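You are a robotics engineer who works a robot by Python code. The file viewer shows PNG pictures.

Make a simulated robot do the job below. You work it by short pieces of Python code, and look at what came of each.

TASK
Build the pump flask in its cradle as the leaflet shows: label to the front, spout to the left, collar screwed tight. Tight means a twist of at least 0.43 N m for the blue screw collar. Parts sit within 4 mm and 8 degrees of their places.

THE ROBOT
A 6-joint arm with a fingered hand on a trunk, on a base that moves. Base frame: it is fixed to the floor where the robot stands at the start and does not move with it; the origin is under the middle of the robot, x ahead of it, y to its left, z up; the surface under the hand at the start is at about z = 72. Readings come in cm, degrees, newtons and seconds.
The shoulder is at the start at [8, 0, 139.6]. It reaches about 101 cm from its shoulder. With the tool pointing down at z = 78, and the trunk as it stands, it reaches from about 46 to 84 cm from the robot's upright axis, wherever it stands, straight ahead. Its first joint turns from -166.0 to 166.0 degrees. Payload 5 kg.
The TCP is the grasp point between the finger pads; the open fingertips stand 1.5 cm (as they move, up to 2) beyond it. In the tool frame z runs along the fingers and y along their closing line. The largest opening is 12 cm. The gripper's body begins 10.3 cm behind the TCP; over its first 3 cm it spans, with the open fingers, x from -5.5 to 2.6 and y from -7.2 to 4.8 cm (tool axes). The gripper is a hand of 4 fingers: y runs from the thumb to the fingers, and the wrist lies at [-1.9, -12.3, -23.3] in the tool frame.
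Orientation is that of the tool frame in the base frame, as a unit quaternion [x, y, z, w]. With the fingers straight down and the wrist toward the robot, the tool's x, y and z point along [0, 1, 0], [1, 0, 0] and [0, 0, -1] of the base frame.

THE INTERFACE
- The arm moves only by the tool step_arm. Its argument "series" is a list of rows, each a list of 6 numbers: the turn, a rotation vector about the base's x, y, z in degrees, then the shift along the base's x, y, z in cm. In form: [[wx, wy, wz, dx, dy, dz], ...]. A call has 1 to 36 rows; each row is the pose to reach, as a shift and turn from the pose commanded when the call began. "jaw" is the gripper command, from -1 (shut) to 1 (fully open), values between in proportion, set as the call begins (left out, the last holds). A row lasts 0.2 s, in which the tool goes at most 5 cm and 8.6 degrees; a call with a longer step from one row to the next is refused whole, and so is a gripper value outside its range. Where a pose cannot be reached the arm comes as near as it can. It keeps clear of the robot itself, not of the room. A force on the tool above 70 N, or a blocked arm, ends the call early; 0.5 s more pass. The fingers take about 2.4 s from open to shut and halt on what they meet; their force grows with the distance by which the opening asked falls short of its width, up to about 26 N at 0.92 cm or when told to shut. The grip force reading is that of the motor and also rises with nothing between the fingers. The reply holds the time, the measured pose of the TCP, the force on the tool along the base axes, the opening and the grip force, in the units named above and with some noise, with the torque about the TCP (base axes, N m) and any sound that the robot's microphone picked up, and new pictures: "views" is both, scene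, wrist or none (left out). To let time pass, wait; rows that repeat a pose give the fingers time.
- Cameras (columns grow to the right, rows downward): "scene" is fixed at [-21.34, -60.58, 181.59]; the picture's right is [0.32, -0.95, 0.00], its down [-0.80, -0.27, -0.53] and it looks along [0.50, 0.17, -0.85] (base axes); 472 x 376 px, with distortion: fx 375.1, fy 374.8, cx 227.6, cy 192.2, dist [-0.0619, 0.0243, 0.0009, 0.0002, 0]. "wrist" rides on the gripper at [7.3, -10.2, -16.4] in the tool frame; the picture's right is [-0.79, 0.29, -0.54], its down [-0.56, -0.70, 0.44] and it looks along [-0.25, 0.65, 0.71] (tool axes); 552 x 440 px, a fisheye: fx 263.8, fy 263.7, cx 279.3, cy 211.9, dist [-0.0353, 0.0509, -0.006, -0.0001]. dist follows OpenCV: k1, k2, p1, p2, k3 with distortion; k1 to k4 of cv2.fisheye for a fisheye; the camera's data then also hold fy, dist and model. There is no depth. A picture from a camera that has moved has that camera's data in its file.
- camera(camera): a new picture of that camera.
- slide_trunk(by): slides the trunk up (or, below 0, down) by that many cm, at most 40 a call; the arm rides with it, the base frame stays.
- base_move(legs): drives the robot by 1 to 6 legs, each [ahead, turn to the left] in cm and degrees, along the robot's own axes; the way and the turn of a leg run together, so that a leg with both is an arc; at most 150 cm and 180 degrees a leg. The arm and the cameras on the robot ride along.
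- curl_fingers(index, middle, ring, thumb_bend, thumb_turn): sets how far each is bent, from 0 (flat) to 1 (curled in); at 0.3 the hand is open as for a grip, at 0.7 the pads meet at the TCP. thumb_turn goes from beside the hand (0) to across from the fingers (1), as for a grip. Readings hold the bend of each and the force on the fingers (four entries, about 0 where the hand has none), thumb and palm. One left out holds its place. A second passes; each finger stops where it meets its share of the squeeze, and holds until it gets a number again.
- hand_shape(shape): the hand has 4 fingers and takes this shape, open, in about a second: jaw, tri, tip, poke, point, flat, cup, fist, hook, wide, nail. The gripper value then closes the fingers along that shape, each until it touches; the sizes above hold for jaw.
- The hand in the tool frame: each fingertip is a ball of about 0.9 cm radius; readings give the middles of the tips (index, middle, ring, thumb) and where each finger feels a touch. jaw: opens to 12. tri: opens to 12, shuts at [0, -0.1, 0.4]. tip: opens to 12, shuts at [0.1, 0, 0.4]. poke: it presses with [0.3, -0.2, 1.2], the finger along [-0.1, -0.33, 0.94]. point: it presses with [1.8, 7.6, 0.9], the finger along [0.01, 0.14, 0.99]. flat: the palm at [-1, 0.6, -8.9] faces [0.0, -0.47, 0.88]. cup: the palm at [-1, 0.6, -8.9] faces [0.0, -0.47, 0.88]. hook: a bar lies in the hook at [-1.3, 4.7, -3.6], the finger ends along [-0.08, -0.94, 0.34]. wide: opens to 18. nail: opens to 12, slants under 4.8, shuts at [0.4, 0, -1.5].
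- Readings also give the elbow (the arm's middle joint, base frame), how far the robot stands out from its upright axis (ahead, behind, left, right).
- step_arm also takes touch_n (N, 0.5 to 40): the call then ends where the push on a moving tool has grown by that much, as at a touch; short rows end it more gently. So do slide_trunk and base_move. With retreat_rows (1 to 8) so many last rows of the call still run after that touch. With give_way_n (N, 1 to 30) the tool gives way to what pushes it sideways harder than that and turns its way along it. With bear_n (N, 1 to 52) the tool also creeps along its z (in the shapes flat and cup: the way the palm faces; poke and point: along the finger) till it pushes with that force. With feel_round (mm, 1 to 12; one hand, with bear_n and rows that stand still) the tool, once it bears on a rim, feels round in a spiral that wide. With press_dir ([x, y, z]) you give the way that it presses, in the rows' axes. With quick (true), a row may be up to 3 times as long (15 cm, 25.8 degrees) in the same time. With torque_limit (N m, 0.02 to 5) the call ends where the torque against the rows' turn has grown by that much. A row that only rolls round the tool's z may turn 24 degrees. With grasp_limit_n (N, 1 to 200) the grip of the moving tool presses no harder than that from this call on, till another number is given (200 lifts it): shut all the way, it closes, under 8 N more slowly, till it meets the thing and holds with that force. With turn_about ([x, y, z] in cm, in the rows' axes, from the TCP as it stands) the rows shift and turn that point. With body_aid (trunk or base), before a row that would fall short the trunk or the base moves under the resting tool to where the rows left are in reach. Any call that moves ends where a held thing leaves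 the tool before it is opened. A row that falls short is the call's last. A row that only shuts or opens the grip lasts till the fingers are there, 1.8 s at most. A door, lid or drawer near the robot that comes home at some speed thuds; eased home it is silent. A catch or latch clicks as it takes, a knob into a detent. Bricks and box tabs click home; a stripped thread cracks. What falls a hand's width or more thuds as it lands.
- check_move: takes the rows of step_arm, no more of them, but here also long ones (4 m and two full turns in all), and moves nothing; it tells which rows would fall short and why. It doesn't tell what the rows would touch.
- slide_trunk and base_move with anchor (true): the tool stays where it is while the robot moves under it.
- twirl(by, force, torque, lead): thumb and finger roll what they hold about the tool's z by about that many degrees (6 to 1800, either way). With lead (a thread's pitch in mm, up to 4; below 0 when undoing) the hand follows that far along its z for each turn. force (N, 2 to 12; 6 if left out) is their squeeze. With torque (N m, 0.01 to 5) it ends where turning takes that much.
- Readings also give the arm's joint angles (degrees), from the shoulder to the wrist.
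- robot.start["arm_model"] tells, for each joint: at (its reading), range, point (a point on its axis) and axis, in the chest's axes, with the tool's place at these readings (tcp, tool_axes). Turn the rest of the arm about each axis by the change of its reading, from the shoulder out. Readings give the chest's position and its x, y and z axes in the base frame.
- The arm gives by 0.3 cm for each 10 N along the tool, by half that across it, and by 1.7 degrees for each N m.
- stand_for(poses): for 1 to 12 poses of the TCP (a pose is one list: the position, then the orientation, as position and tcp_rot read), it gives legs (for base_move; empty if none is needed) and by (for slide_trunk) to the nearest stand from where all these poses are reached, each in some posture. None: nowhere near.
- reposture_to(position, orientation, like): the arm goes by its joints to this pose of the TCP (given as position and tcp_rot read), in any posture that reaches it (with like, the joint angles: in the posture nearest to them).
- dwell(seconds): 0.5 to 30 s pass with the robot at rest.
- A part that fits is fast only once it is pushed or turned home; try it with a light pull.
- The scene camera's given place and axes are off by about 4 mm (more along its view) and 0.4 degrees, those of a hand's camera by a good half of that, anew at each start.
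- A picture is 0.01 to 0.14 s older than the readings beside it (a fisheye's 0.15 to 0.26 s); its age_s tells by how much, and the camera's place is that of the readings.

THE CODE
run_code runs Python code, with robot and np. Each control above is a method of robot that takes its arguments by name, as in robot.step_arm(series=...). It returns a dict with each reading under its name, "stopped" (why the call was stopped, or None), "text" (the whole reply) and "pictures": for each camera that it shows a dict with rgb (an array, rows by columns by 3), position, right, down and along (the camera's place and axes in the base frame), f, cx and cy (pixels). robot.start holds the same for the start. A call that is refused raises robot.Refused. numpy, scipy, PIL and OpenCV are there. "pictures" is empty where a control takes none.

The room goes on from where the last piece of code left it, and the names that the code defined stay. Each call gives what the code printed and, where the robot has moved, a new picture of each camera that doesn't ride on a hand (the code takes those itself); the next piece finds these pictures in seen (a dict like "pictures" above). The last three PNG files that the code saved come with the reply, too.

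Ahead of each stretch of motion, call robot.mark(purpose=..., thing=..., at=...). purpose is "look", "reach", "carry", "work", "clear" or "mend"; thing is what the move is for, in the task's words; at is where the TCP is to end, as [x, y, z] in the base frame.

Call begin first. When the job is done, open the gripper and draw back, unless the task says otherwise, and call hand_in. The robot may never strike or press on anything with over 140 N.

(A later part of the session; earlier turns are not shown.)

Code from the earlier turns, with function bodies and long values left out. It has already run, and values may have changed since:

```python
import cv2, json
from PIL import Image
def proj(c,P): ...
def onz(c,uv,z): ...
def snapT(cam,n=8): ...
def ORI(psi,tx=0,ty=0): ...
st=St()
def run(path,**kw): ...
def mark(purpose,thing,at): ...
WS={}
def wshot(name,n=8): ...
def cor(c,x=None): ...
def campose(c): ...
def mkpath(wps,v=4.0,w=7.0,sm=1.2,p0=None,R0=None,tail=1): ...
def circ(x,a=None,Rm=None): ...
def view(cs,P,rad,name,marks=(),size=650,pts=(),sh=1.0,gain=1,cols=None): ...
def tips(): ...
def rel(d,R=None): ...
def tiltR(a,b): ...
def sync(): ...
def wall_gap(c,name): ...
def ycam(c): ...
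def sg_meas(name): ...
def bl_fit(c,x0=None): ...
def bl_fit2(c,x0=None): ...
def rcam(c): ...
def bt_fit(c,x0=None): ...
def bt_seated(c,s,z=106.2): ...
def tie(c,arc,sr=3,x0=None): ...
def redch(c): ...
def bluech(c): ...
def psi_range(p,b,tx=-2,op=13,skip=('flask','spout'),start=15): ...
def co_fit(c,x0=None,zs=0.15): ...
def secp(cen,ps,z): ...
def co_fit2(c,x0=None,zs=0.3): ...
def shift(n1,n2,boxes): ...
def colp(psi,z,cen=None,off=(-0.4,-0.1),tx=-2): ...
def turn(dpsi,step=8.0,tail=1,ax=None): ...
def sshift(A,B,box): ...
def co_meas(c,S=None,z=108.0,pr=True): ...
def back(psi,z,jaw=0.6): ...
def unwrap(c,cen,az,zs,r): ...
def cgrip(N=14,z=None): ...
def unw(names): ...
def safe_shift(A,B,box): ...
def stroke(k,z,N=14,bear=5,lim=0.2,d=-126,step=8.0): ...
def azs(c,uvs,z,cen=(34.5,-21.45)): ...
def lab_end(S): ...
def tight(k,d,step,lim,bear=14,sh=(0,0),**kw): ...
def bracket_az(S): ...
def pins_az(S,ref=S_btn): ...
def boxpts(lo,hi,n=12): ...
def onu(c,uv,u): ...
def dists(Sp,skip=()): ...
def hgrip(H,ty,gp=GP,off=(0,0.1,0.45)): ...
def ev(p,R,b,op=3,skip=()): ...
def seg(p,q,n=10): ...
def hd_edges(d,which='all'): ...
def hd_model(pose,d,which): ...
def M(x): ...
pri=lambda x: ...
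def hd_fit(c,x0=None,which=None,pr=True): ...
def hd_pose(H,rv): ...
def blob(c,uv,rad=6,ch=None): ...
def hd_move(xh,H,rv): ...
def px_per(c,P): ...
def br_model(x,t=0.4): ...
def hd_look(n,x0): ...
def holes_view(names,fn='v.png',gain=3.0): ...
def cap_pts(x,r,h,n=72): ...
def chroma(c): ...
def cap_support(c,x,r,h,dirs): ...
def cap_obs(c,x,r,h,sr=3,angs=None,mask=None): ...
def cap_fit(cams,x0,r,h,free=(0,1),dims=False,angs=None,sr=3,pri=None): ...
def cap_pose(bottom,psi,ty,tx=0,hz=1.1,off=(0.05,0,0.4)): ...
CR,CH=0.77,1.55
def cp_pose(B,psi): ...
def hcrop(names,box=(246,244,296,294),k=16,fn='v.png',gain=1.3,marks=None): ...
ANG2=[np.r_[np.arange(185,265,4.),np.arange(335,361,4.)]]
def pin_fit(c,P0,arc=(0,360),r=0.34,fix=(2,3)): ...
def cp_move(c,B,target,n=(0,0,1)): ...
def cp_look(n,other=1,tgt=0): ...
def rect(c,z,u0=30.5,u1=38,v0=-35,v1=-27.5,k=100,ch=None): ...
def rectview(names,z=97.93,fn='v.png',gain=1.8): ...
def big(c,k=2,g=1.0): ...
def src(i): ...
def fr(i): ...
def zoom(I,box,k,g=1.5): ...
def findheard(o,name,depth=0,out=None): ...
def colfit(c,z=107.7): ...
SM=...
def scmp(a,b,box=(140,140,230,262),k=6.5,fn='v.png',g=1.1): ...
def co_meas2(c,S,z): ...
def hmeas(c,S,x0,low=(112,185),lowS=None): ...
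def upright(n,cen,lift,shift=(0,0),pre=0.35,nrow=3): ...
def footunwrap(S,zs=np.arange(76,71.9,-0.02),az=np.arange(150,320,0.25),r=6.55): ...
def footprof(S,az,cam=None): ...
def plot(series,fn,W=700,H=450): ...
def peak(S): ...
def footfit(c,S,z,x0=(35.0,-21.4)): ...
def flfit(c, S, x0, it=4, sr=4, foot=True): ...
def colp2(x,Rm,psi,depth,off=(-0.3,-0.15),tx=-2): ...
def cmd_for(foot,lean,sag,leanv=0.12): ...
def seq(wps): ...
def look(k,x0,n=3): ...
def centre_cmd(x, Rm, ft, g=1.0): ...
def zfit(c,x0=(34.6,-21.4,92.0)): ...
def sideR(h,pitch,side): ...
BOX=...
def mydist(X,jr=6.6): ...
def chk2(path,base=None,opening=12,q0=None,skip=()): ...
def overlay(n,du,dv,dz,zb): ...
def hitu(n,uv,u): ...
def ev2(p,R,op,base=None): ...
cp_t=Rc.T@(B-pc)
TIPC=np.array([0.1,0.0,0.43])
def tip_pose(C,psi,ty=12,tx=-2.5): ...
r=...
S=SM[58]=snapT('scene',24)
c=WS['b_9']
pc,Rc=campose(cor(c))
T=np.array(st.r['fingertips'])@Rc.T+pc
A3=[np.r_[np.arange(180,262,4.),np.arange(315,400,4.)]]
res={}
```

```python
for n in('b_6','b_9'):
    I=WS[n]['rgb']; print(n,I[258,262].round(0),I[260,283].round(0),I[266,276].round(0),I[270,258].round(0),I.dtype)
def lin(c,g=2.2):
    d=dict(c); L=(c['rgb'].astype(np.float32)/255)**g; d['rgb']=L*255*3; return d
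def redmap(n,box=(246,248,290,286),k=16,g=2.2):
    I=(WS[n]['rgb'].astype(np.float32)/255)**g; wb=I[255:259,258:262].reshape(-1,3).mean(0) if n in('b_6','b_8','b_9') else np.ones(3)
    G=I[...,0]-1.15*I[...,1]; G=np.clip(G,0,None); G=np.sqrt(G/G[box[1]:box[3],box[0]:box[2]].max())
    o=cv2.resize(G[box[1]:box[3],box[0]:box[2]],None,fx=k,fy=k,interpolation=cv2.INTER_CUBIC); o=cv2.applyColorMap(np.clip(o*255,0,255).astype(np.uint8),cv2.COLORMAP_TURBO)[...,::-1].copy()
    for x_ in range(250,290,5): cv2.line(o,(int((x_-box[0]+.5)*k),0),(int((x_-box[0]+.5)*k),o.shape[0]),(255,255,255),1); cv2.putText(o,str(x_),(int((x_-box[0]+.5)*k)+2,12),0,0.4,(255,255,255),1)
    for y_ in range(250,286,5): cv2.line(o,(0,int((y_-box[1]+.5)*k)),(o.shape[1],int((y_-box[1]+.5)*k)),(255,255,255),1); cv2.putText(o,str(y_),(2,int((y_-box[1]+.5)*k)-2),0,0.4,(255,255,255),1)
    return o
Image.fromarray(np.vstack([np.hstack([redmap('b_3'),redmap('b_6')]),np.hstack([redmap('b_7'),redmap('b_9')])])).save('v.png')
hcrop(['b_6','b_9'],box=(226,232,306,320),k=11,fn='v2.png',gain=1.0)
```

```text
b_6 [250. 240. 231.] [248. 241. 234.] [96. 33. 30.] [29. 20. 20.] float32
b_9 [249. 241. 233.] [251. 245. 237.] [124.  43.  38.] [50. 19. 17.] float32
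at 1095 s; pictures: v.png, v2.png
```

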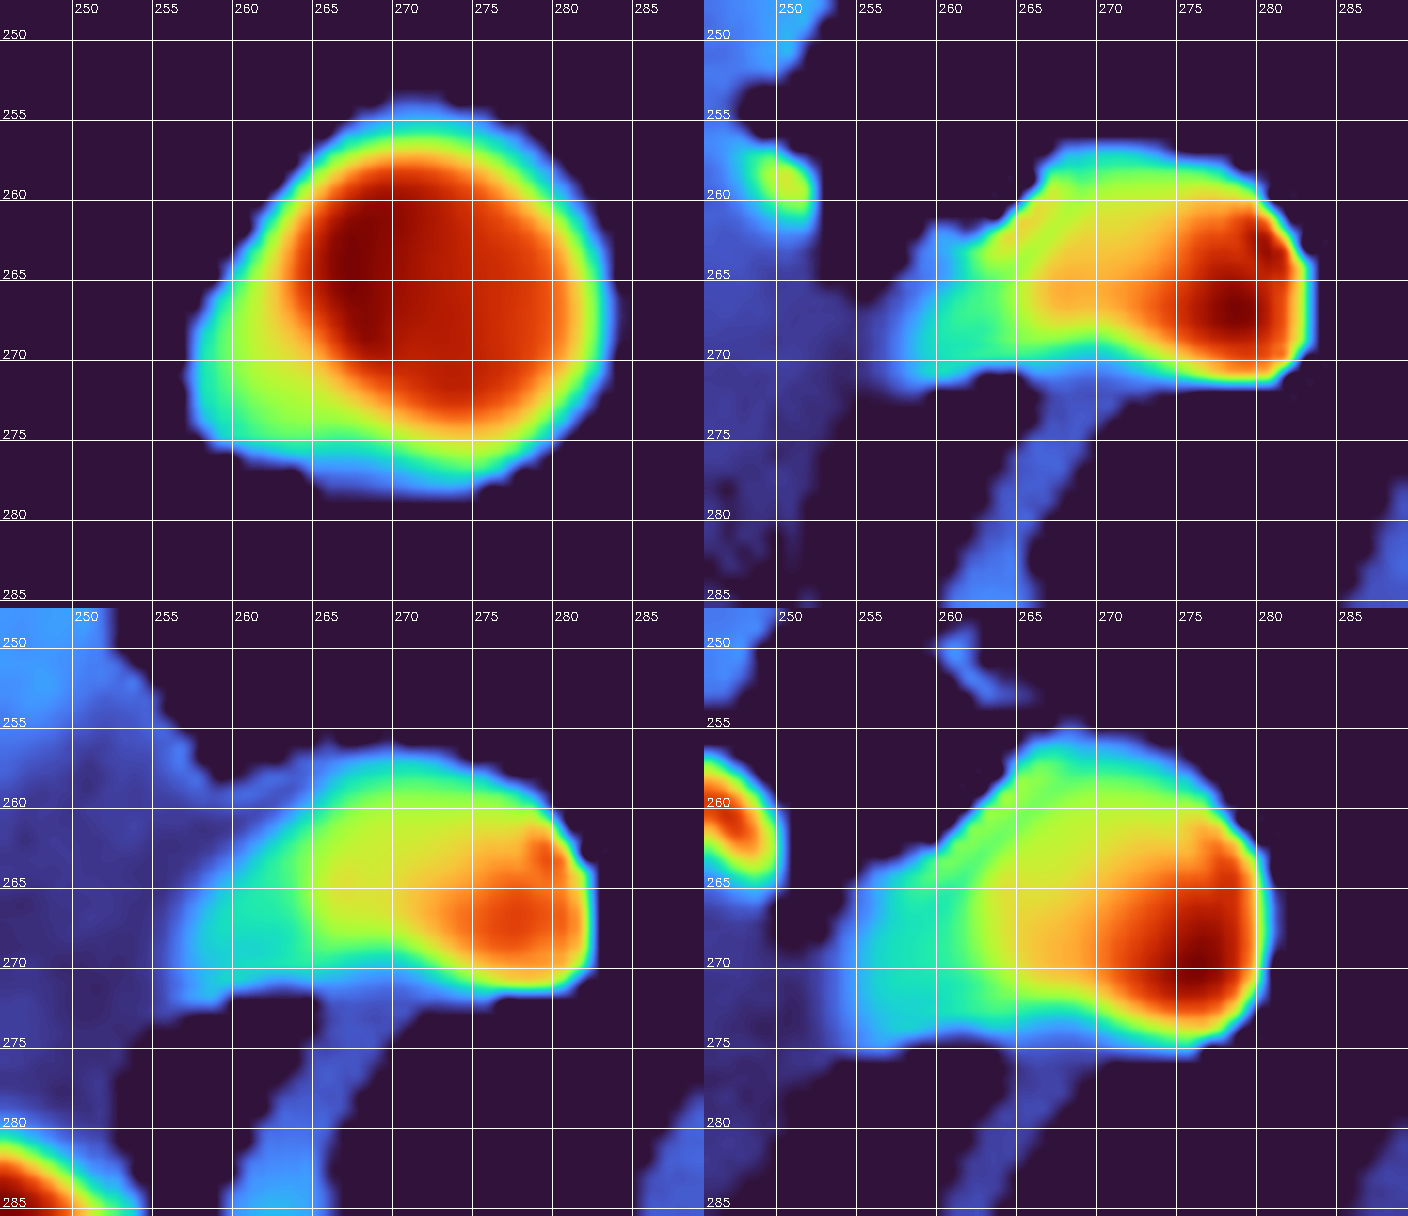

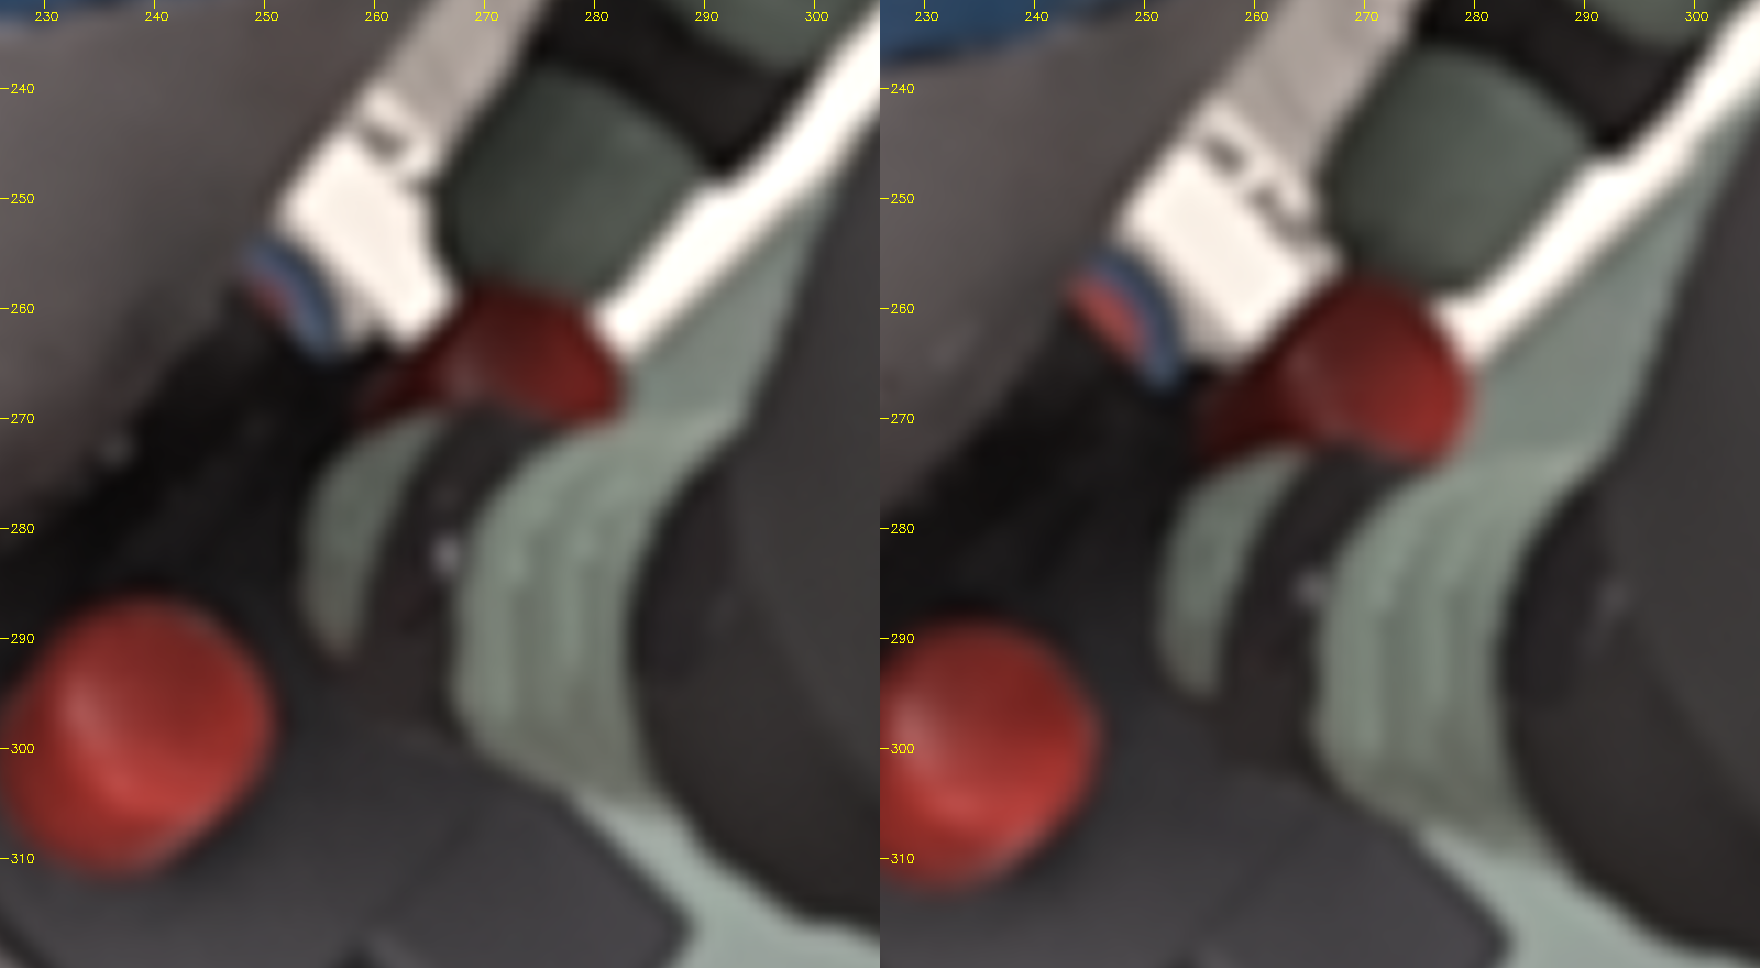

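```python
mark('mend','red cap',st.p-[0,0,1.85])
r=run([rel([0,0,0])],jaw=-1,grasp_limit_n=7); T=tips()
if st.r['gripper_force']<4: r=run([rel([0,0,0])]*3); T=tips()
c=wshot('b_10',24)
Image.fromarray(np.vstack([np.hstack([redmap('b_10'),redmap('b_6')]),np.hstack([redmap('b_7'),redmap('b_9')])])).save('v.png')
hcrop(['b_9','b_10'],box=(226,232,306,320),k=11,fn='v2.png',gain=1.2)
```

```text
t1095.5 p [ 36.54 -30.07 101.56] psi 24.0 z [-0.005, 0.181, -0.984] F [0.13 0.57 0.1 ] M [ 0.03  0.02 -0.02] w 1.32 g 7.3 ff [1.7, 0.0, 0.0, 0.0, 1.7, 0.0] stop: None | []
tips tool [[0.21, 1.5, 0.49], [-1.09, -0.51, -5.66], [-3.31, -0.77, -6.61], [0.0, -1.68, 0.39]]
tips world [[37.84, -29.2, 101.27], [36.58, -32.29, 106.96], [37.26, -34.56, 107.5], [35.03, -30.7, 101.11]]
at 1095 s; pictures: scene, v.png, v2.png
```

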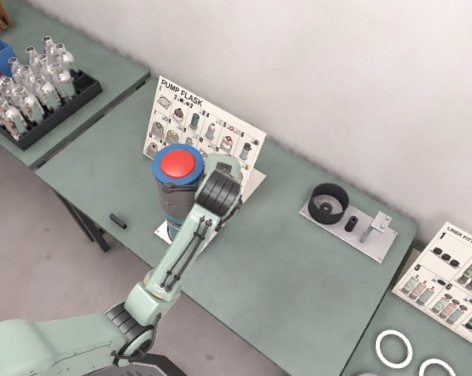

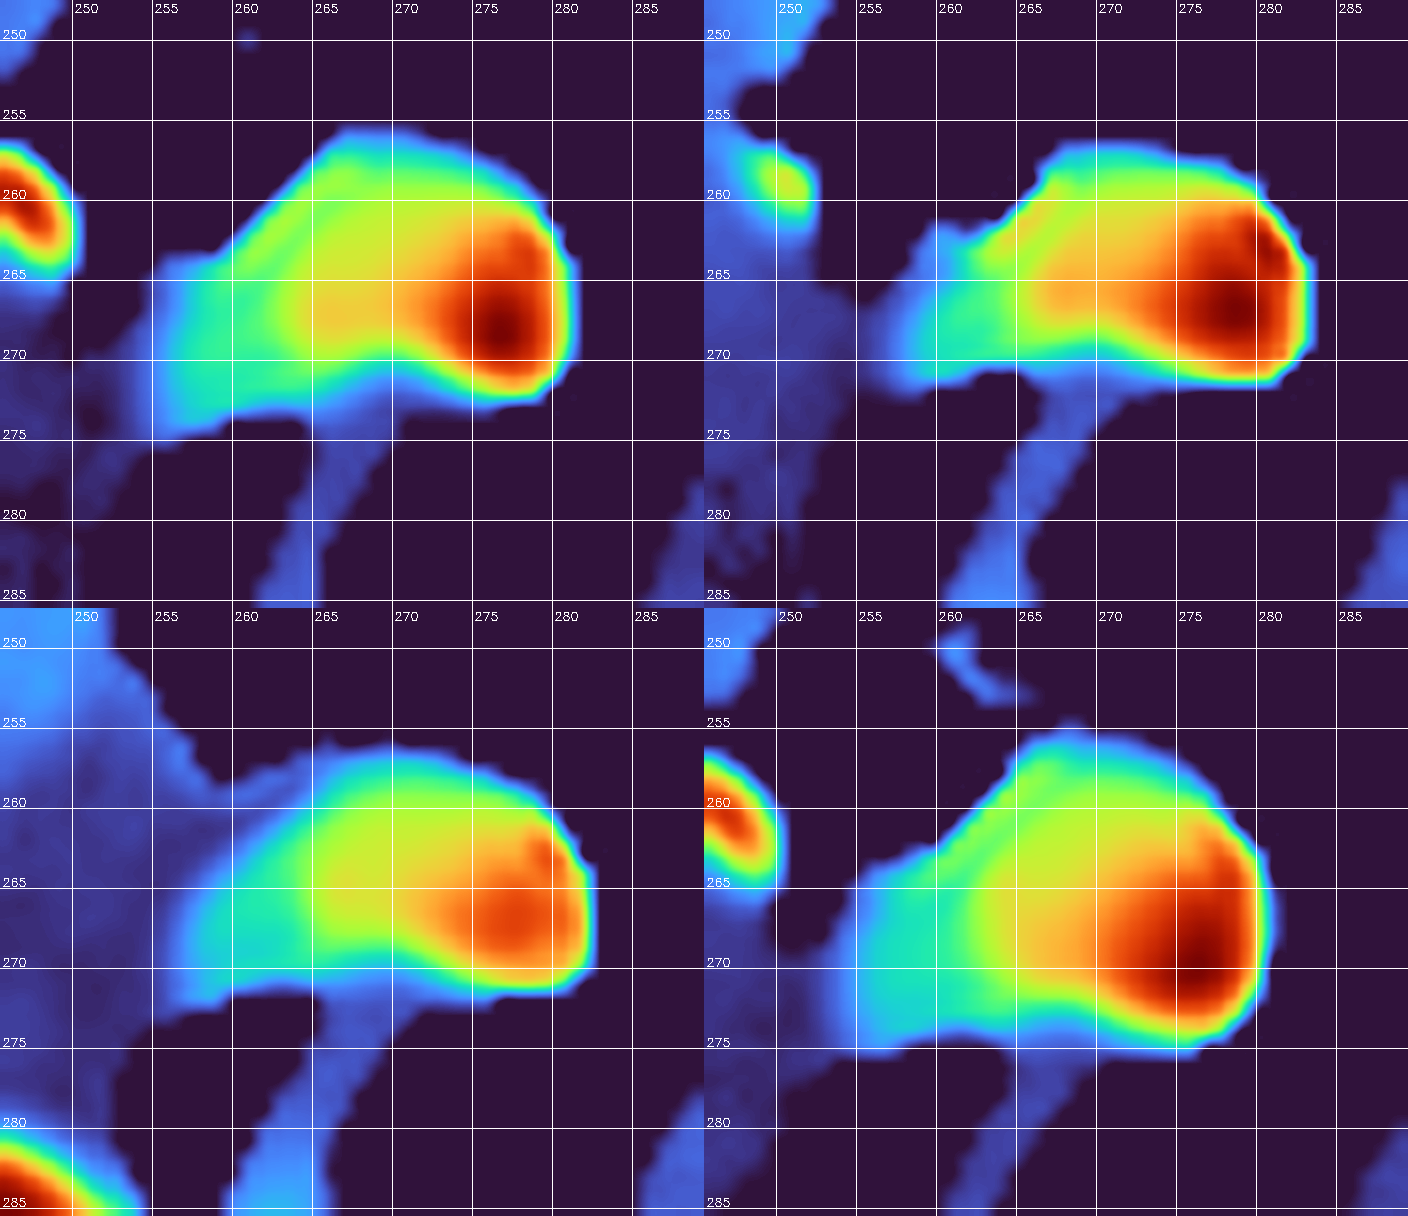

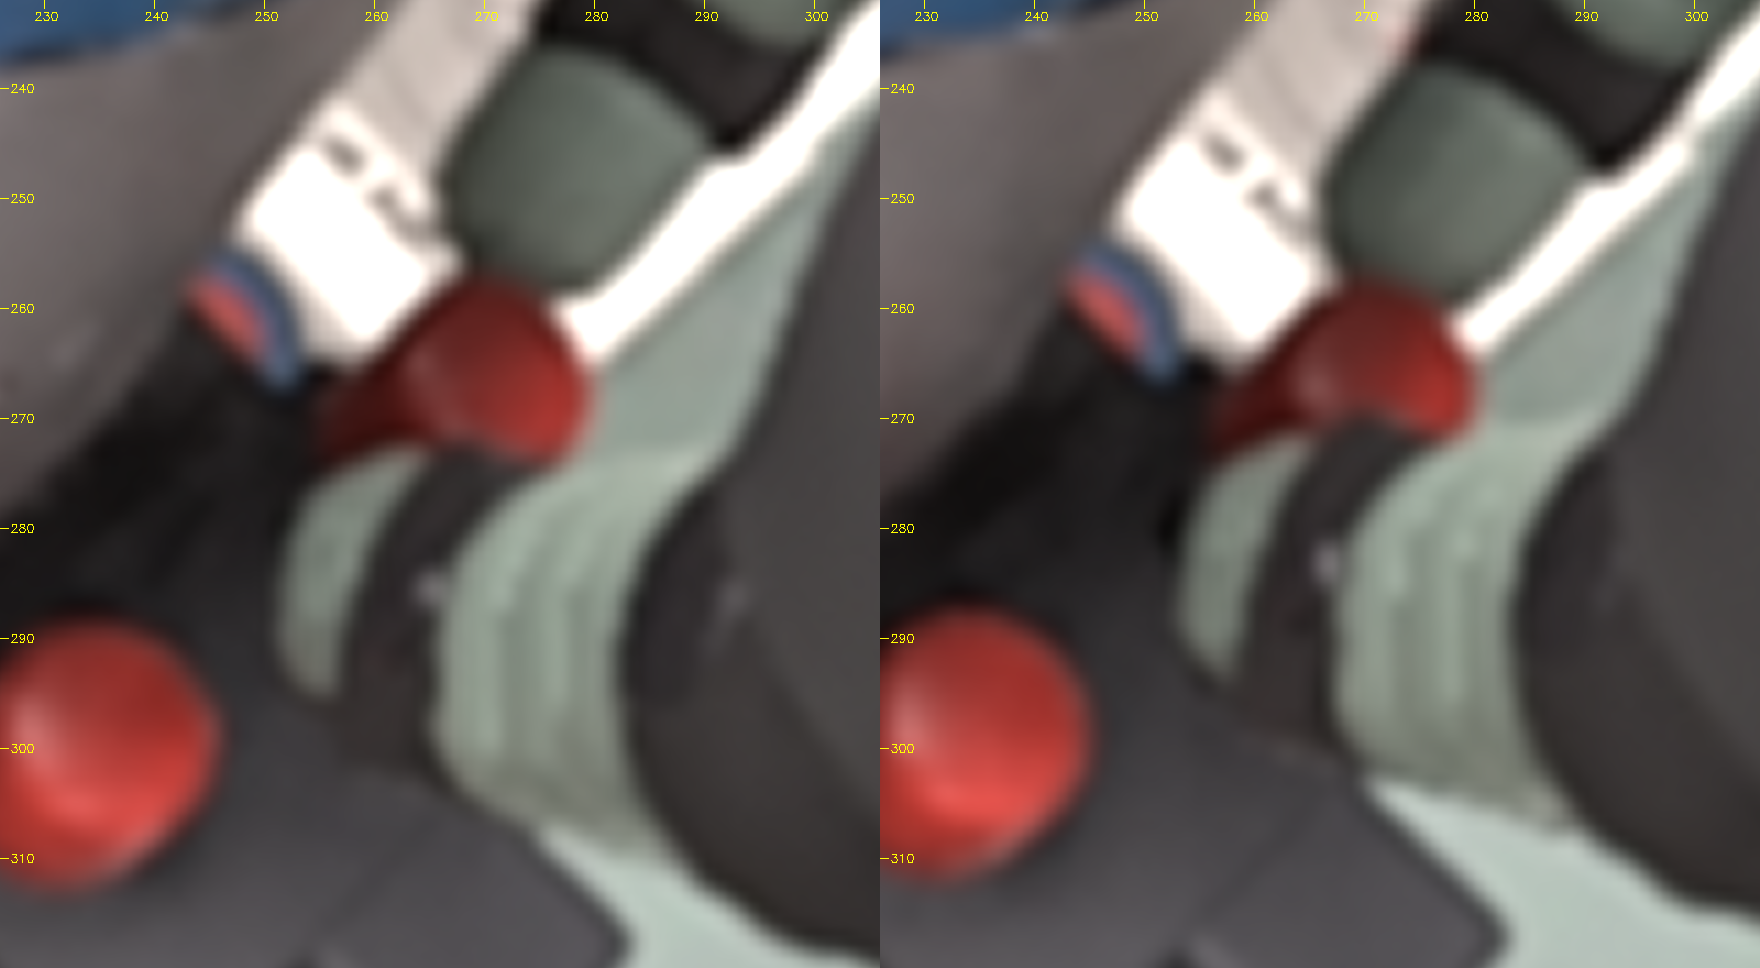

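```python
def lin(c,g=2.2):
    d=dict(c); L=(c['rgb'].astype(np.float32)/255)**g; G=np.clip(L[...,0]-1.15*L[...,1],0,None); d['rgb']=np.dstack([np.sqrt(G)*400,G*0,G*0]); return d
c=wshot('b_11',24); print(st.r['finger forces'])
A4=[np.r_[np.arange(185,262,4.),np.arange(320,372,4.)]]
for n in('b_4','b_5','b_6','b_7','b_10','b_11'):
    c_=WS[n]; pc,Rc=campose(cor(c_)); b0=pc+Rc@cp_t; print(n,pc.round(2))
    xa=cap_fit([lin(c_)],np.r_[b0,0,0],0.8,CH,angs=A4,sr=3); xb=cap_fit([lin(c_)],xa[:5],0.8,CH,free=(0,1,3,4),angs=A4,sr=2,pri=lambda z:z[3:5]/15)
    print('   tool',(Rc.T@(xa[:3]-pc)).round(2),(Rc.T@(xb[:3]-pc)).round(2),'n',tiltR(*xb[3:5])[:,2].round(2))
    if n!='b_4':
        xA=cap_fit([c_],np.r_[32.9,-29.75,98.25,0,0],CR,CH,sr=4); print('   B-A',(xa[:2]-xA[:2]).round(2),(xb[:2]-xA[:2]).round(2))
```

```text
[1.7, 0.0, 0.0, 0.0, 1.7, 0.0]
b_4 [ 22.19 -11.19  73.84]
cap [ 22.29 -11.01  72.26   0.     0.     0.8    1.55] [(33, 0.27)]
cap [ 22.27 -10.97  72.26   2.93   0.59   0.8    1.55] [(33, 0.22)]
   tool [-0.12 -0.02  1.59] [-0.09 -0.04  1.6 ] n [ 0.01 -0.05  1.  ]
b_5 [ 36.37 -32.44 101.29]
cap [ 36.32 -32.21  99.71   0.     0.     0.8    1.55] [(33, 0.31)]
cap [ 36.2  -32.22  99.71   0.76   8.61   0.8    1.55] [(33, 0.2)]
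   tool [-0.08 -0.02  1.6 ] [-0.04 -0.14  1.6 ] n [ 0.15 -0.01  0.99]
cap [ 32.85 -29.76  98.25   0.     0.     0.77   1.55] [(36, 0.13)]
   B-A [ 3.47 -2.45] [ 3.34 -2.45]
b_6 [ 36.32 -29.86 101.07]
cap [ 36.3  -29.67  99.47   0.     0.     0.8    1.55] [(33, 0.18)]
cap [ 36.26 -29.66  99.47   0.43   2.95   0.8    1.55] [(33, 0.13)]
   tool [-0.09 -0.05  1.6 ] [-0.07 -0.09  1.6 ] n [ 0.05 -0.01  1.  ]
cap [ 32.87 -29.7   98.25   0.     0.     0.77   1.55] [(36, 0.17)]
   B-A [3.43 0.04] [3.39 0.04]
b_7 [ 36.39 -30.   100.01]
cap [ 36.3  -29.75  98.42   0.     0.     0.8    1.55] [(33, 0.47)]
cap [ 36.29 -29.68  98.42   4.73   1.33   0.8    1.55] [(33, 0.18)]
   tool [-0.   -0.09  1.61] [ 0.07 -0.07  1.63] n [ 0.02 -0.08  1.  ]
cap [ 32.95 -29.76  98.25   0.     0.     0.77   1.55] [(36, 0.12)]
   B-A [3.36 0.01] [3.34 0.08]
b_10 [ 36.47 -30.16 101.79]
cap [ 36.32 -29.83 100.2    0.     0.     0.8    1.55] [(33, 0.29)]
cap [ 36.36 -29.77 100.2    3.24  -1.44   0.8    1.55] [(33, 0.26)]
   tool [ 0.09 -0.11  1.63] [ 0.13 -0.05  1.64] n [-0.03 -0.06  1.  ]
cap [ 32.98 -29.77  98.25   0.     0.     0.77   1.55] [(36, 0.16)]
   B-A [ 3.34 -0.06] [ 3.38 -0.  ]
b_11 [ 36.47 -30.16 101.79]
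cap [ 36.32 -29.83 100.2    0.     0.     0.8    1.55] [(33, 0.2)]
cap [ 36.39 -29.75 100.2    4.25  -3.54   0.8    1.55] [(33, 0.26)]
   tool [ 0.09 -0.11  1.63] [ 0.13 -0.01  1.64] n [-0.06 -0.07  1.  ]
cap [ 32.98 -29.77  98.25   0.     0.     0.77   1.55] [(36, 0.17)]
   B-A [ 3.34 -0.07] [3.42 0.02]
at 1095 s; pictures: none, as the robot has not moved
```

```python
p0=st.p.copy(); d=np.array([-0.02,0.03,0])
r=run([rel(d+[0,0,-z]) for z in(0.2,0.5,0.75,0.92,1.08,1.24,1.4,1.55,1.7,1.82,1.94,2.06,2.18)],touch_n=2.5); print((st.p-p0).round(2)); T=tips()
if r['stopped']: sync()
def look2(n,zB=None):
    c_=wshot(n,20); pc,Rc=campose(cor(c_)); b0=pc+Rc@np.array([0.09,-0.11,1.63]); print('cam tcp',pc.round(2))
    if zB: b0=np.array([36.3,-29.78,zB])
    xa=cap_fit([lin(c_)],np.r_[b0,0,0],0.8,CH,angs=A4,sr=3); xb=cap_fit([lin(c_)],xa[:5],0.8,CH,free=(0,1,3,4),angs=A4,sr=2,pri=lambda z:z[3:5]/15)
    print('   tool',(Rc.T@(xa[:3]-pc)).round(2),(Rc.T@(xb[:3]-pc)).round(2),'n',tiltR(*xb[3:5])[:,2].round(2))
    xA=cap_fit([c_],np.r_[32.9,-29.75,98.25,0,0],CR,CH,sr=4); print('   B-A',(xa[:2]-xA[:2]).round(2),(xb[:2]-xA[:2]).round(2)); return xa,xA
xa,xA=look2('b_12')
hcrop(['b_7','b_12'],box=(226,232,306,320),k=11,fn='v2.png',gain=1.4)
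```

```text
t1098.8 p [ 36.51 -30.05  99.79] psi 24.0 z [-0.005, 0.181, -0.984] F [-0.16 -0.47  2.2 ] M [-0.   -0.02 -0.01] w 1.29 g 7.1 ff [6.2, 0.0, 0.1, 0.1, 6.4, 0.1] stop: stopped in row 13: the force on the tool changed by as much as was asked; the commanded pose now lies on the row's line, as far along as the tool got | []
[-0.03  0.02 -1.77]
tips tool [[0.23, 1.42, 0.45], [-1.06, -0.28, -6.84], [-3.22, -0.63, -7.72], [0.01, -1.64, 0.28]]
tips world [[37.7, -29.18, 99.47], [36.73, -32.35, 106.3], [37.3, -34.59, 106.78], [35.01, -30.65, 99.38]]
cam tcp [ 36.39 -30.1   99.87]
cap [ 36.3  -29.7   98.28   0.     0.     0.8    1.55] [(33, 0.3)]
cap [ 36.28 -29.7   98.28   0.58   1.32   0.8    1.55] [(33, 0.18)]
   tool [ 0.13 -0.03  1.64] [ 0.14 -0.04  1.64] n [ 0.02 -0.01  1.  ]
cap [ 32.88 -29.77  98.25   0.     0.     0.77   1.55] [(36, 0.18)]
   B-A [3.42 0.07] [3.4  0.08]
at 1099 s; pictures: scene, v2.png
```

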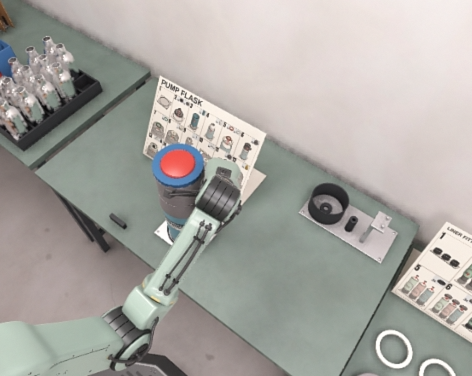

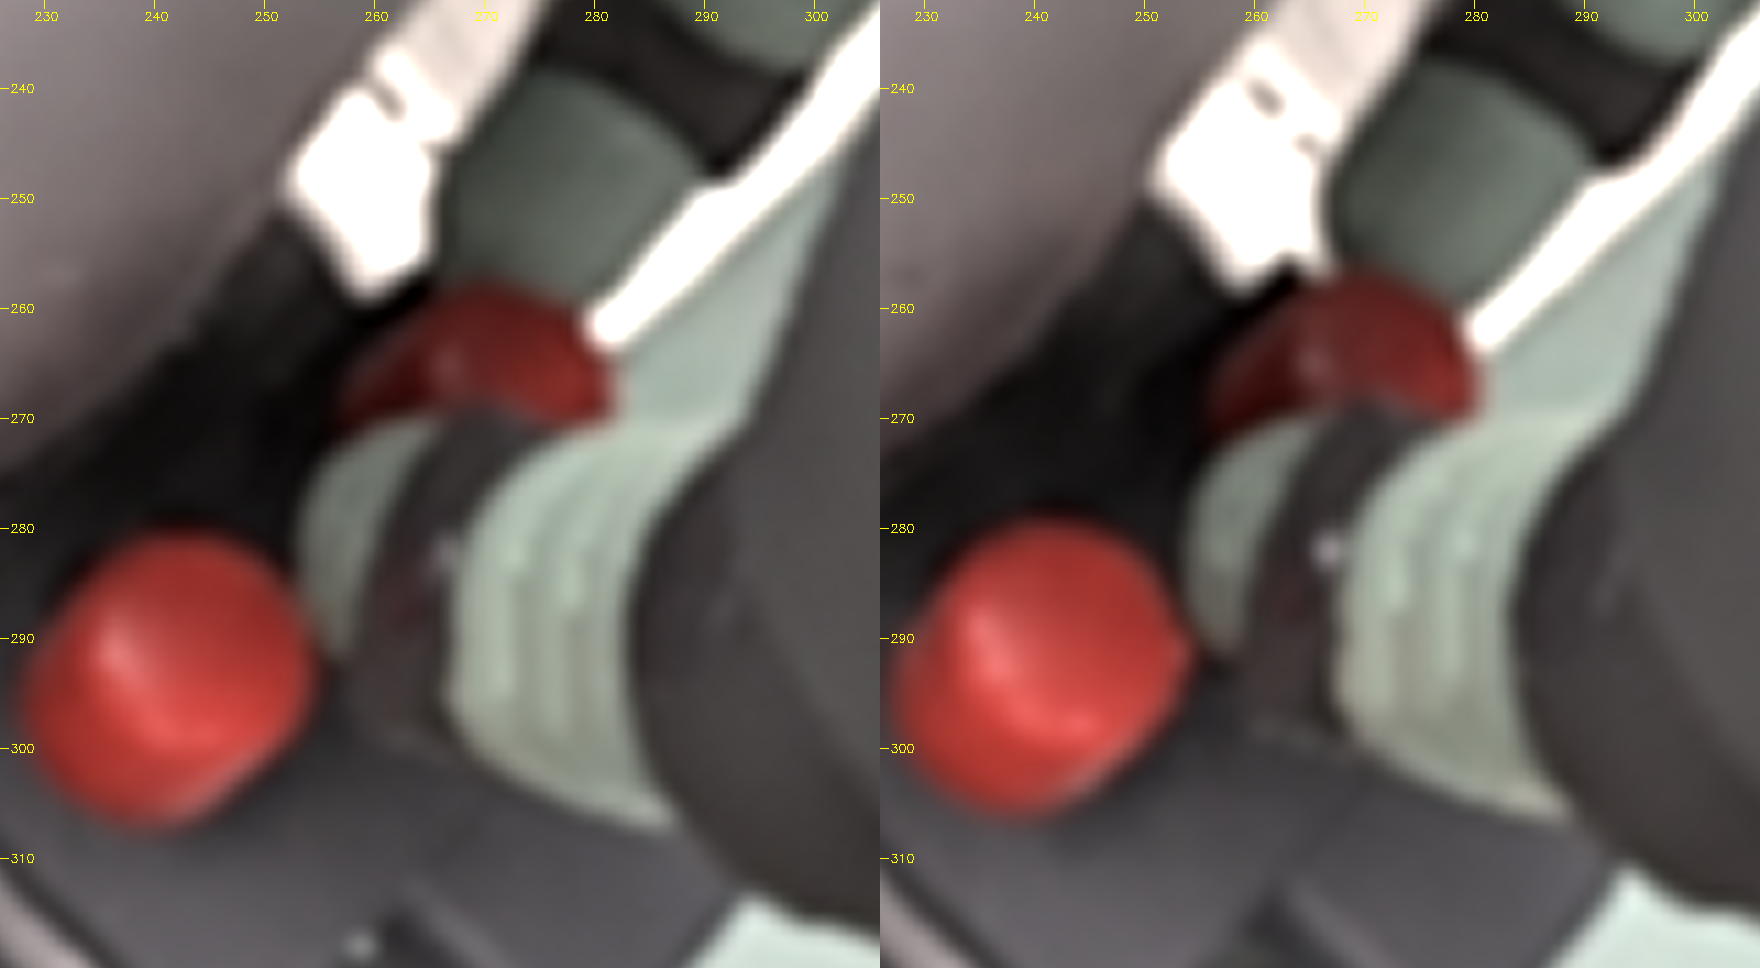

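```python
mark('clear','red cap',st.p+[0.3,-2.2,0.3])
r=run([rel([0,0,0])],jaw=-0.6); T=tips()
xa,xA=look2('b_13',98.28)
hcrop(['b_12','b_13'],box=(226,232,306,320),k=11,fn='v2.png',gain=1.4)
print('tips to B',[round(np.linalg.norm((np.array(st.r['fingertips'][i])@campose(cor(WS['b_13']))[1].T+campose(cor(WS['b_13']))[0])[:2]-xa[:2]),2) for i in(0,3)],'thumb to A',round(np.linalg.norm((np.array(st.r['fingertips'][3])@campose(cor(WS['b_13']))[1].T+campose(cor(WS['b_13']))[0])[:2]-xA[:2]),2))
```

```text
t1100.3 p [ 36.5  -30.15  99.73] psi 24.0 z [-0.005, 0.181, -0.984] F [-0.1 -1.3 -0.1] M [ 0.03 -0.01 -0.01] w 2.21 g 0.0 ff [0.0, 0.0, 0.1, 0.0, 0.1, 0.0] stop: None | []
tips tool [[0.11, 2.18, 0.49], [-1.14, -0.56, -6.11], [-3.4, -0.84, -6.76], [-0.03, -2.28, 0.35]]
tips world [[38.47, -29.06, 99.39], [36.53, -32.48, 105.49], [37.21, -34.74, 105.73], [34.47, -31.02, 99.2]]
cam tcp [ 36.45 -30.17  99.8 ]
cap [ 36.33 -29.81  98.28   0.     0.     0.8    1.55] [(33, 0.29)]
cap [ 36.33 -29.81  98.28   0.08   0.28   0.8    1.55] [(33, 0.29)]
   tool [ 0.12 -0.07  1.57] [ 0.12 -0.07  1.57] n [ 0. -0.  1.]
cap [ 32.91 -29.82  98.25   0.     0.     0.77   1.55] [(36, 0.18)]
   B-A [3.42 0.01] [3.41 0.01]
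tips to B [np.float64(2.18), np.float64(2.31)] thumb to A 1.92
at 1100 s; pictures: scene, v2.png
```

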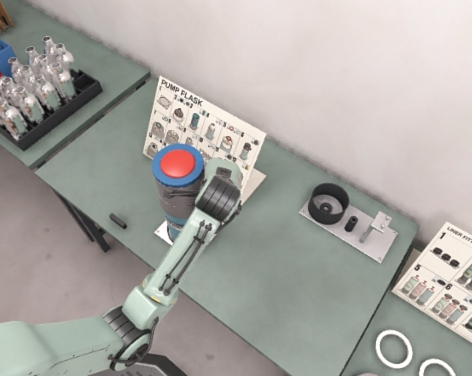

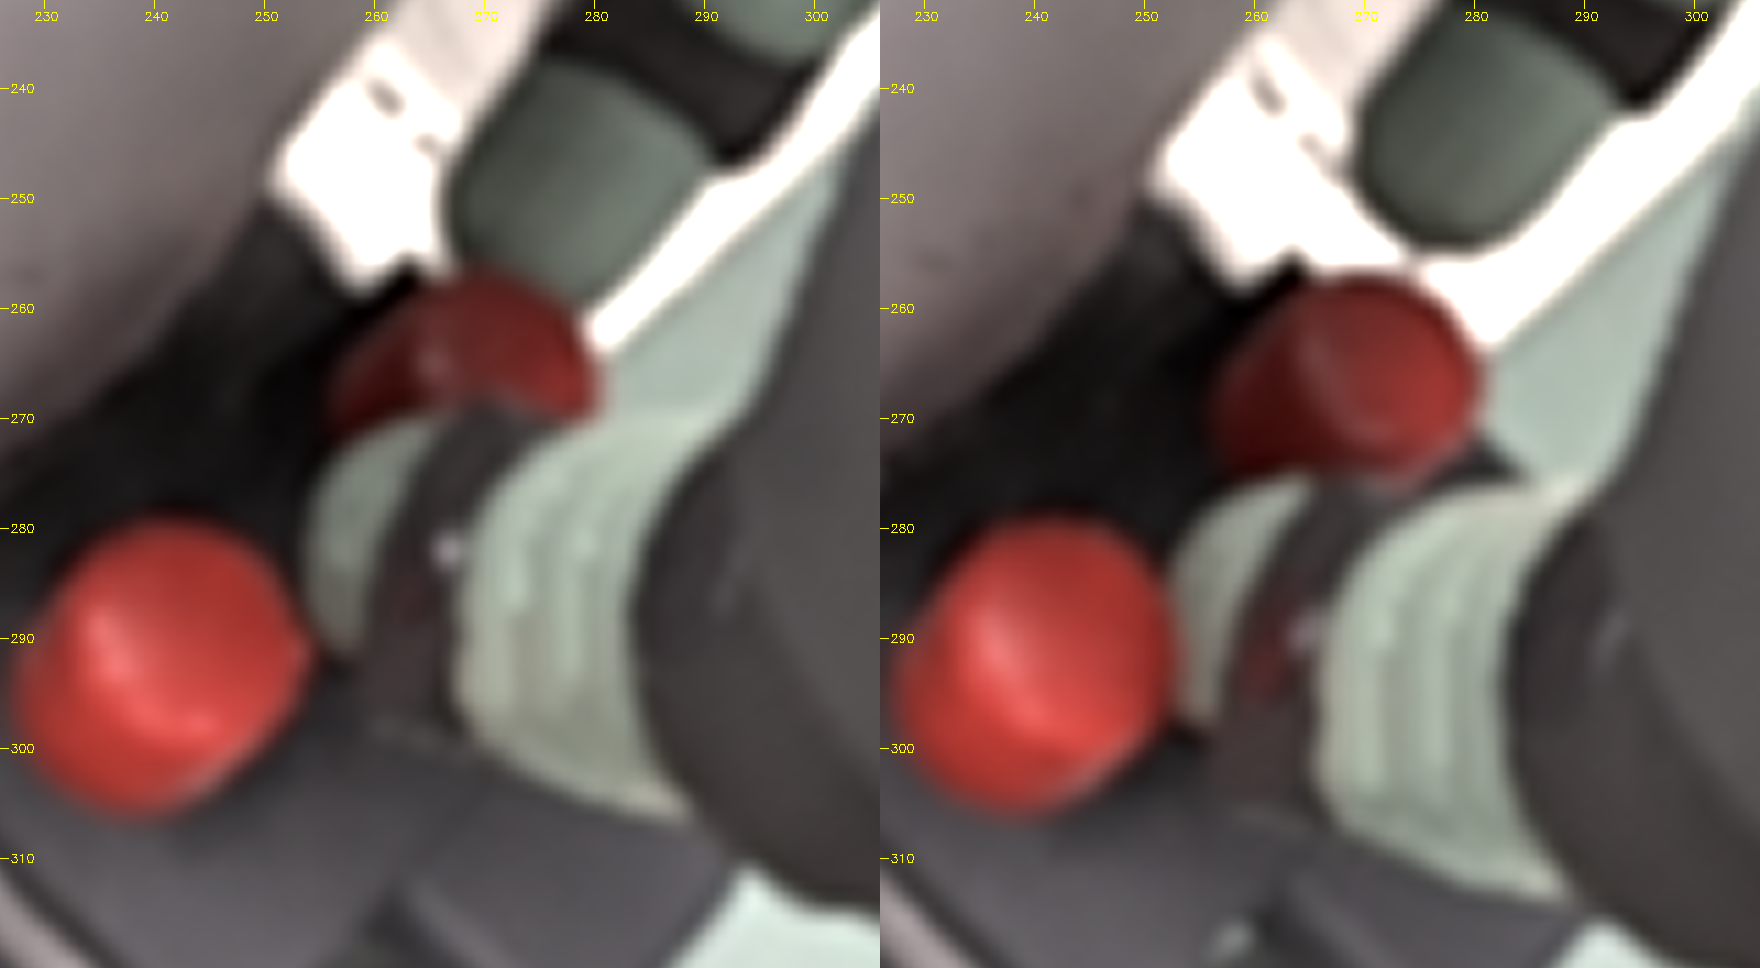

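```python
print(ev2(st.cp-[0,0,1.3],st.cR,2.3))
mark('work','handle',st.p-[0,0,0.9]); p0=st.p.copy(); CP13=st.cp.copy(); P13=st.p.copy()
r=run([rel([0.03,0.04,-z]) for z in(0.15,0.3,0.45,0.58,0.7,0.82,0.94,1.06,1.18,1.3,1.42,1.54,1.66)],touch_n=10); print((st.p-p0).round(2)); T=tips()
print([l for l in r['text'].split('\n') if 'touch' in l or 'heard' in l])
c=wshot('b_14',12); hcrop(['b_13','b_14'],box=(226,222,306,320),k=10,fn='v2.png',gain=1.4)
```

```text
[3, 17, 109, 25, -91, -17] c7 [('hplate', -0.7), ('capB', -0.0), ('capA', 0.0)]
t1102.0 p [ 36.47 -30.03  99.62] psi 23.9 z [-0.007, 0.181, -0.983] F [-0.16 -0.47  2.1 ] M [-0.04  0.04  0.03] w 2.21 g 0.0 ff [0.0, 0.0, 0.0, 0.0, 2.2, 0.1] stop: stopped in row 6: the force on the tool changed by as much as was asked; the commanded pose now lies on the row's line, as far along as the tool got | []
[-0.03  0.12 -0.11]
tips tool [[0.11, 2.18, 0.49], [-1.05, -0.46, -5.56], [-3.25, -0.76, -6.5], [0.02, -2.23, 0.46]]
tips world [[38.44, -28.94, 99.32], [36.55, -32.14, 104.89], [37.18, -34.41, 105.43], [34.45, -30.81, 99.03]]
['touch: [-, -, -, [-0.73, -2.47, 1.35]]']
at 1102 s; pictures: scene, v2.png
```

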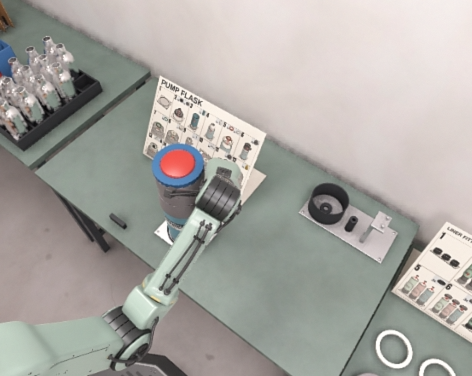

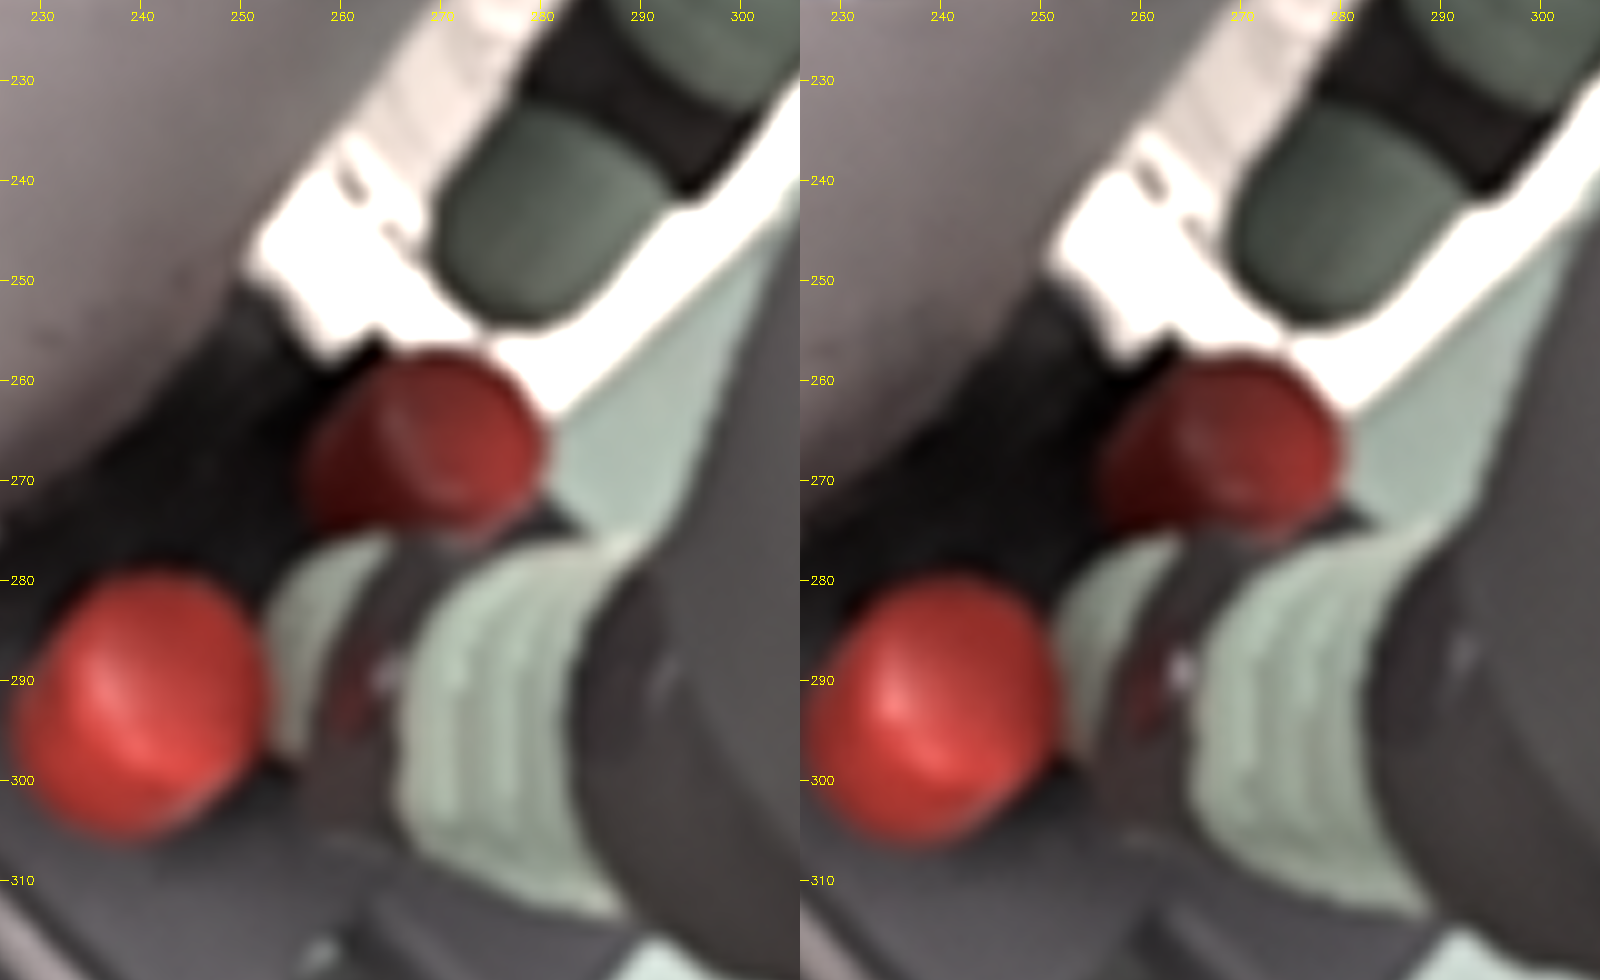

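```python
print([k for k in WS.keys()][-60:])
cands=[]
for n,c_ in list(WS.items())[-75:]:
    cc=cor(c_); d=np.array([33,-29.8,97.5])-cc['position']; dist=np.linalg.norm(d); el=np.degrees(np.arcsin(d[2]/dist)); uv=proj(cc,np.array([33,-29.8,97.5]))
    if abs(el)<40: print(n,round(dist,1),round(el),uv.round(0))
view([WS['b_0']],np.array([33,-30,97.5]),5,'v.png',size=900,gain=1.8)
```

```text
['m6', 'm7', 'm8', 'm9', 'm10', 'm11', 'm12', 'm14', 'm15', 'm16', 'm18', 'm19', 'm20', 'm21', 'm22', 'm23', 'm24', 'm25', 'm26', 'm27', 'm28', 'm29', 'm30', 'm31', 'm32', 'm33', 'm34', 'm35', 'm36', 'm37', 'm40', 'm41', 'm42', 'm43', 'm44', 'm45', 'm47', 'j0', 'j1', 'j2', 'j3', 'j4', 'j5', 'j6', 'j7', 'b_0', 'b_1', 'b_2', 'b_3', 'b_4', 'b_5', 'b_6', 'b_7', 'b_8', 'b_9', 'b_10', 'b_11', 'b_12', 'b_13', 'b_14']
j0 41.4 23 [287. 394.]
j3 29.4 40 [372. 405.]
j5 28.9 39 [369. 405.]
j6 29.2 40 [370. 405.]
j7 41.4 21 [281. 391.]
b_0 41.4 21 [281. 391.]
b_1 32.7 7 [539. 110.]
b_2 33.0 12 [554.  93.]
b_3 32.9 12 [552.  91.]
b_4 32.9 12 [552.  92.]
at 1102 s; pictures: v.png
```

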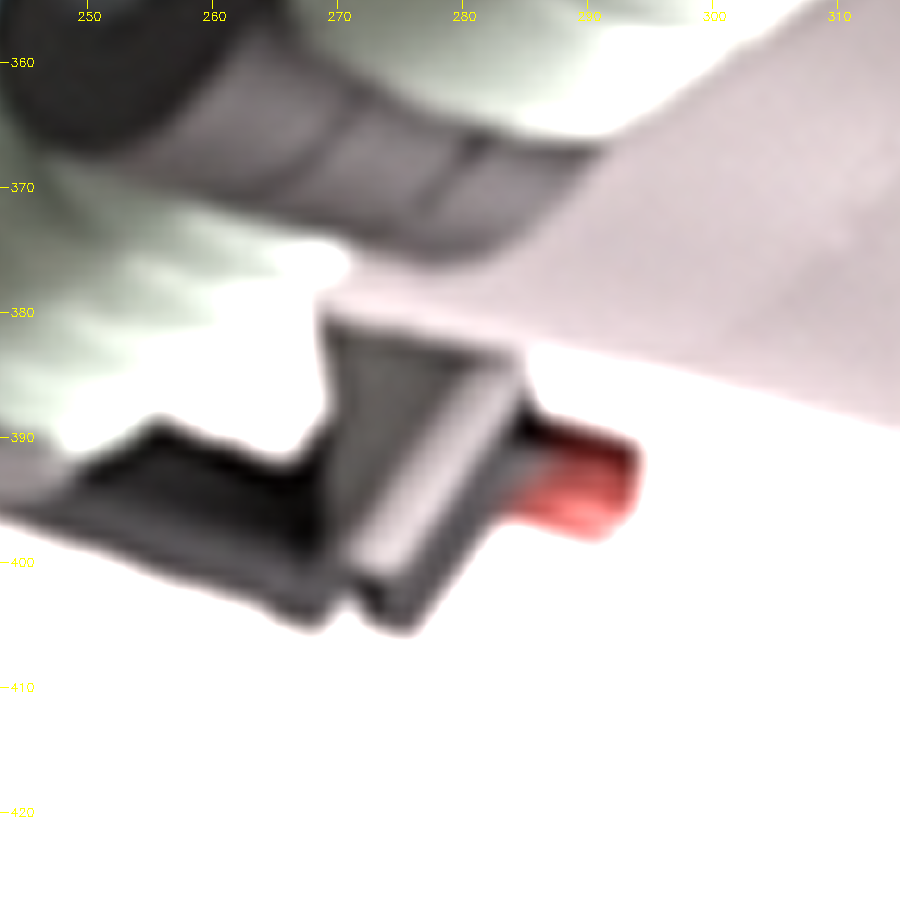

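```python
IDX=np.array([0.19,0.92,0.5])
def idx_pose(C,psi,tx=5,ty=11):
    R=ORI(psi,tx,ty); return np.array(C)-R@IDX,R
CAPB=np.array([36.31,-29.79,99.8]); CAPA=np.array([32.91,-29.8,99.8])
for ps in(0,10,20,28):
    print(ps,ev2(*idx_pose(CAPB+[0,0,0.4],ps),0.1),'|',ev2(*idx_pose(CAPA+[0,0,0.4],ps),0.1))
ph,Rh=idx_pose(CAPB+[0,0,0.9+0.65],22)
mark('reach','red cap',ph-[0,0,0.65]); sync()
r=run([rel([0.1,0.02,z]) for z in(0.35,0.9,1.5,2.0,2.25)]); T=tips()
P=mkpath([(ph,Rh,0.5)],v=0.5,w=2.5,sm=0.8,tail=3); print(len(P),(ph-st.cp).round(2))
r=run(P,jaw=-1,grasp_limit_n=12); T=tips()
xa,xA=look2('b_15',98.25)
view([WS['b_15']],np.array([35,-30,99.8]),3.6,'v.png',size=900,gain=1.5,marks=np.vstack([cap_pts(np.r_[CAPB[:2],98.25,0,0],CR,CH,24),cap_pts(xA[:5],CR,CH,24),T]))
```

```text
Traceback (most recent call last):
  File "code533", line 11, in ev2
    q=L[0]; A_,H=armsph(q,base,op); D=mydist(H); D.pop('table'); w=sorted(D.items(),key=lambda x:x[1])[:3]
                 ~~~~~~^^^^^^^^^^^
  File "code86", line 3, in armsph
    p,R,pts,ax=fkT(q,base); sh,el,f0,wr=pts[1],pts[2],pts[3],pts[4]; L=[]
               ~~~^^^^^^^^
  File "code5", line 23, in fkT
    p,R,pts,ax=fk(q); Rb=Rz(base[2]); o=np.array([base[0],base[1],base[3]])
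               ~~^^^
  File "code3", line 14, in fk
    pts.append(R@JP[i]+t);axs.append(R@JA[i])
                 ~~^^^
IndexError: only integers, slices (`:`), ellipsis (`...`), numpy.newaxis (`None`) and integer or boolean arrays are valid indices
at 1102 s; pictures: none, as the robot has not moved
```

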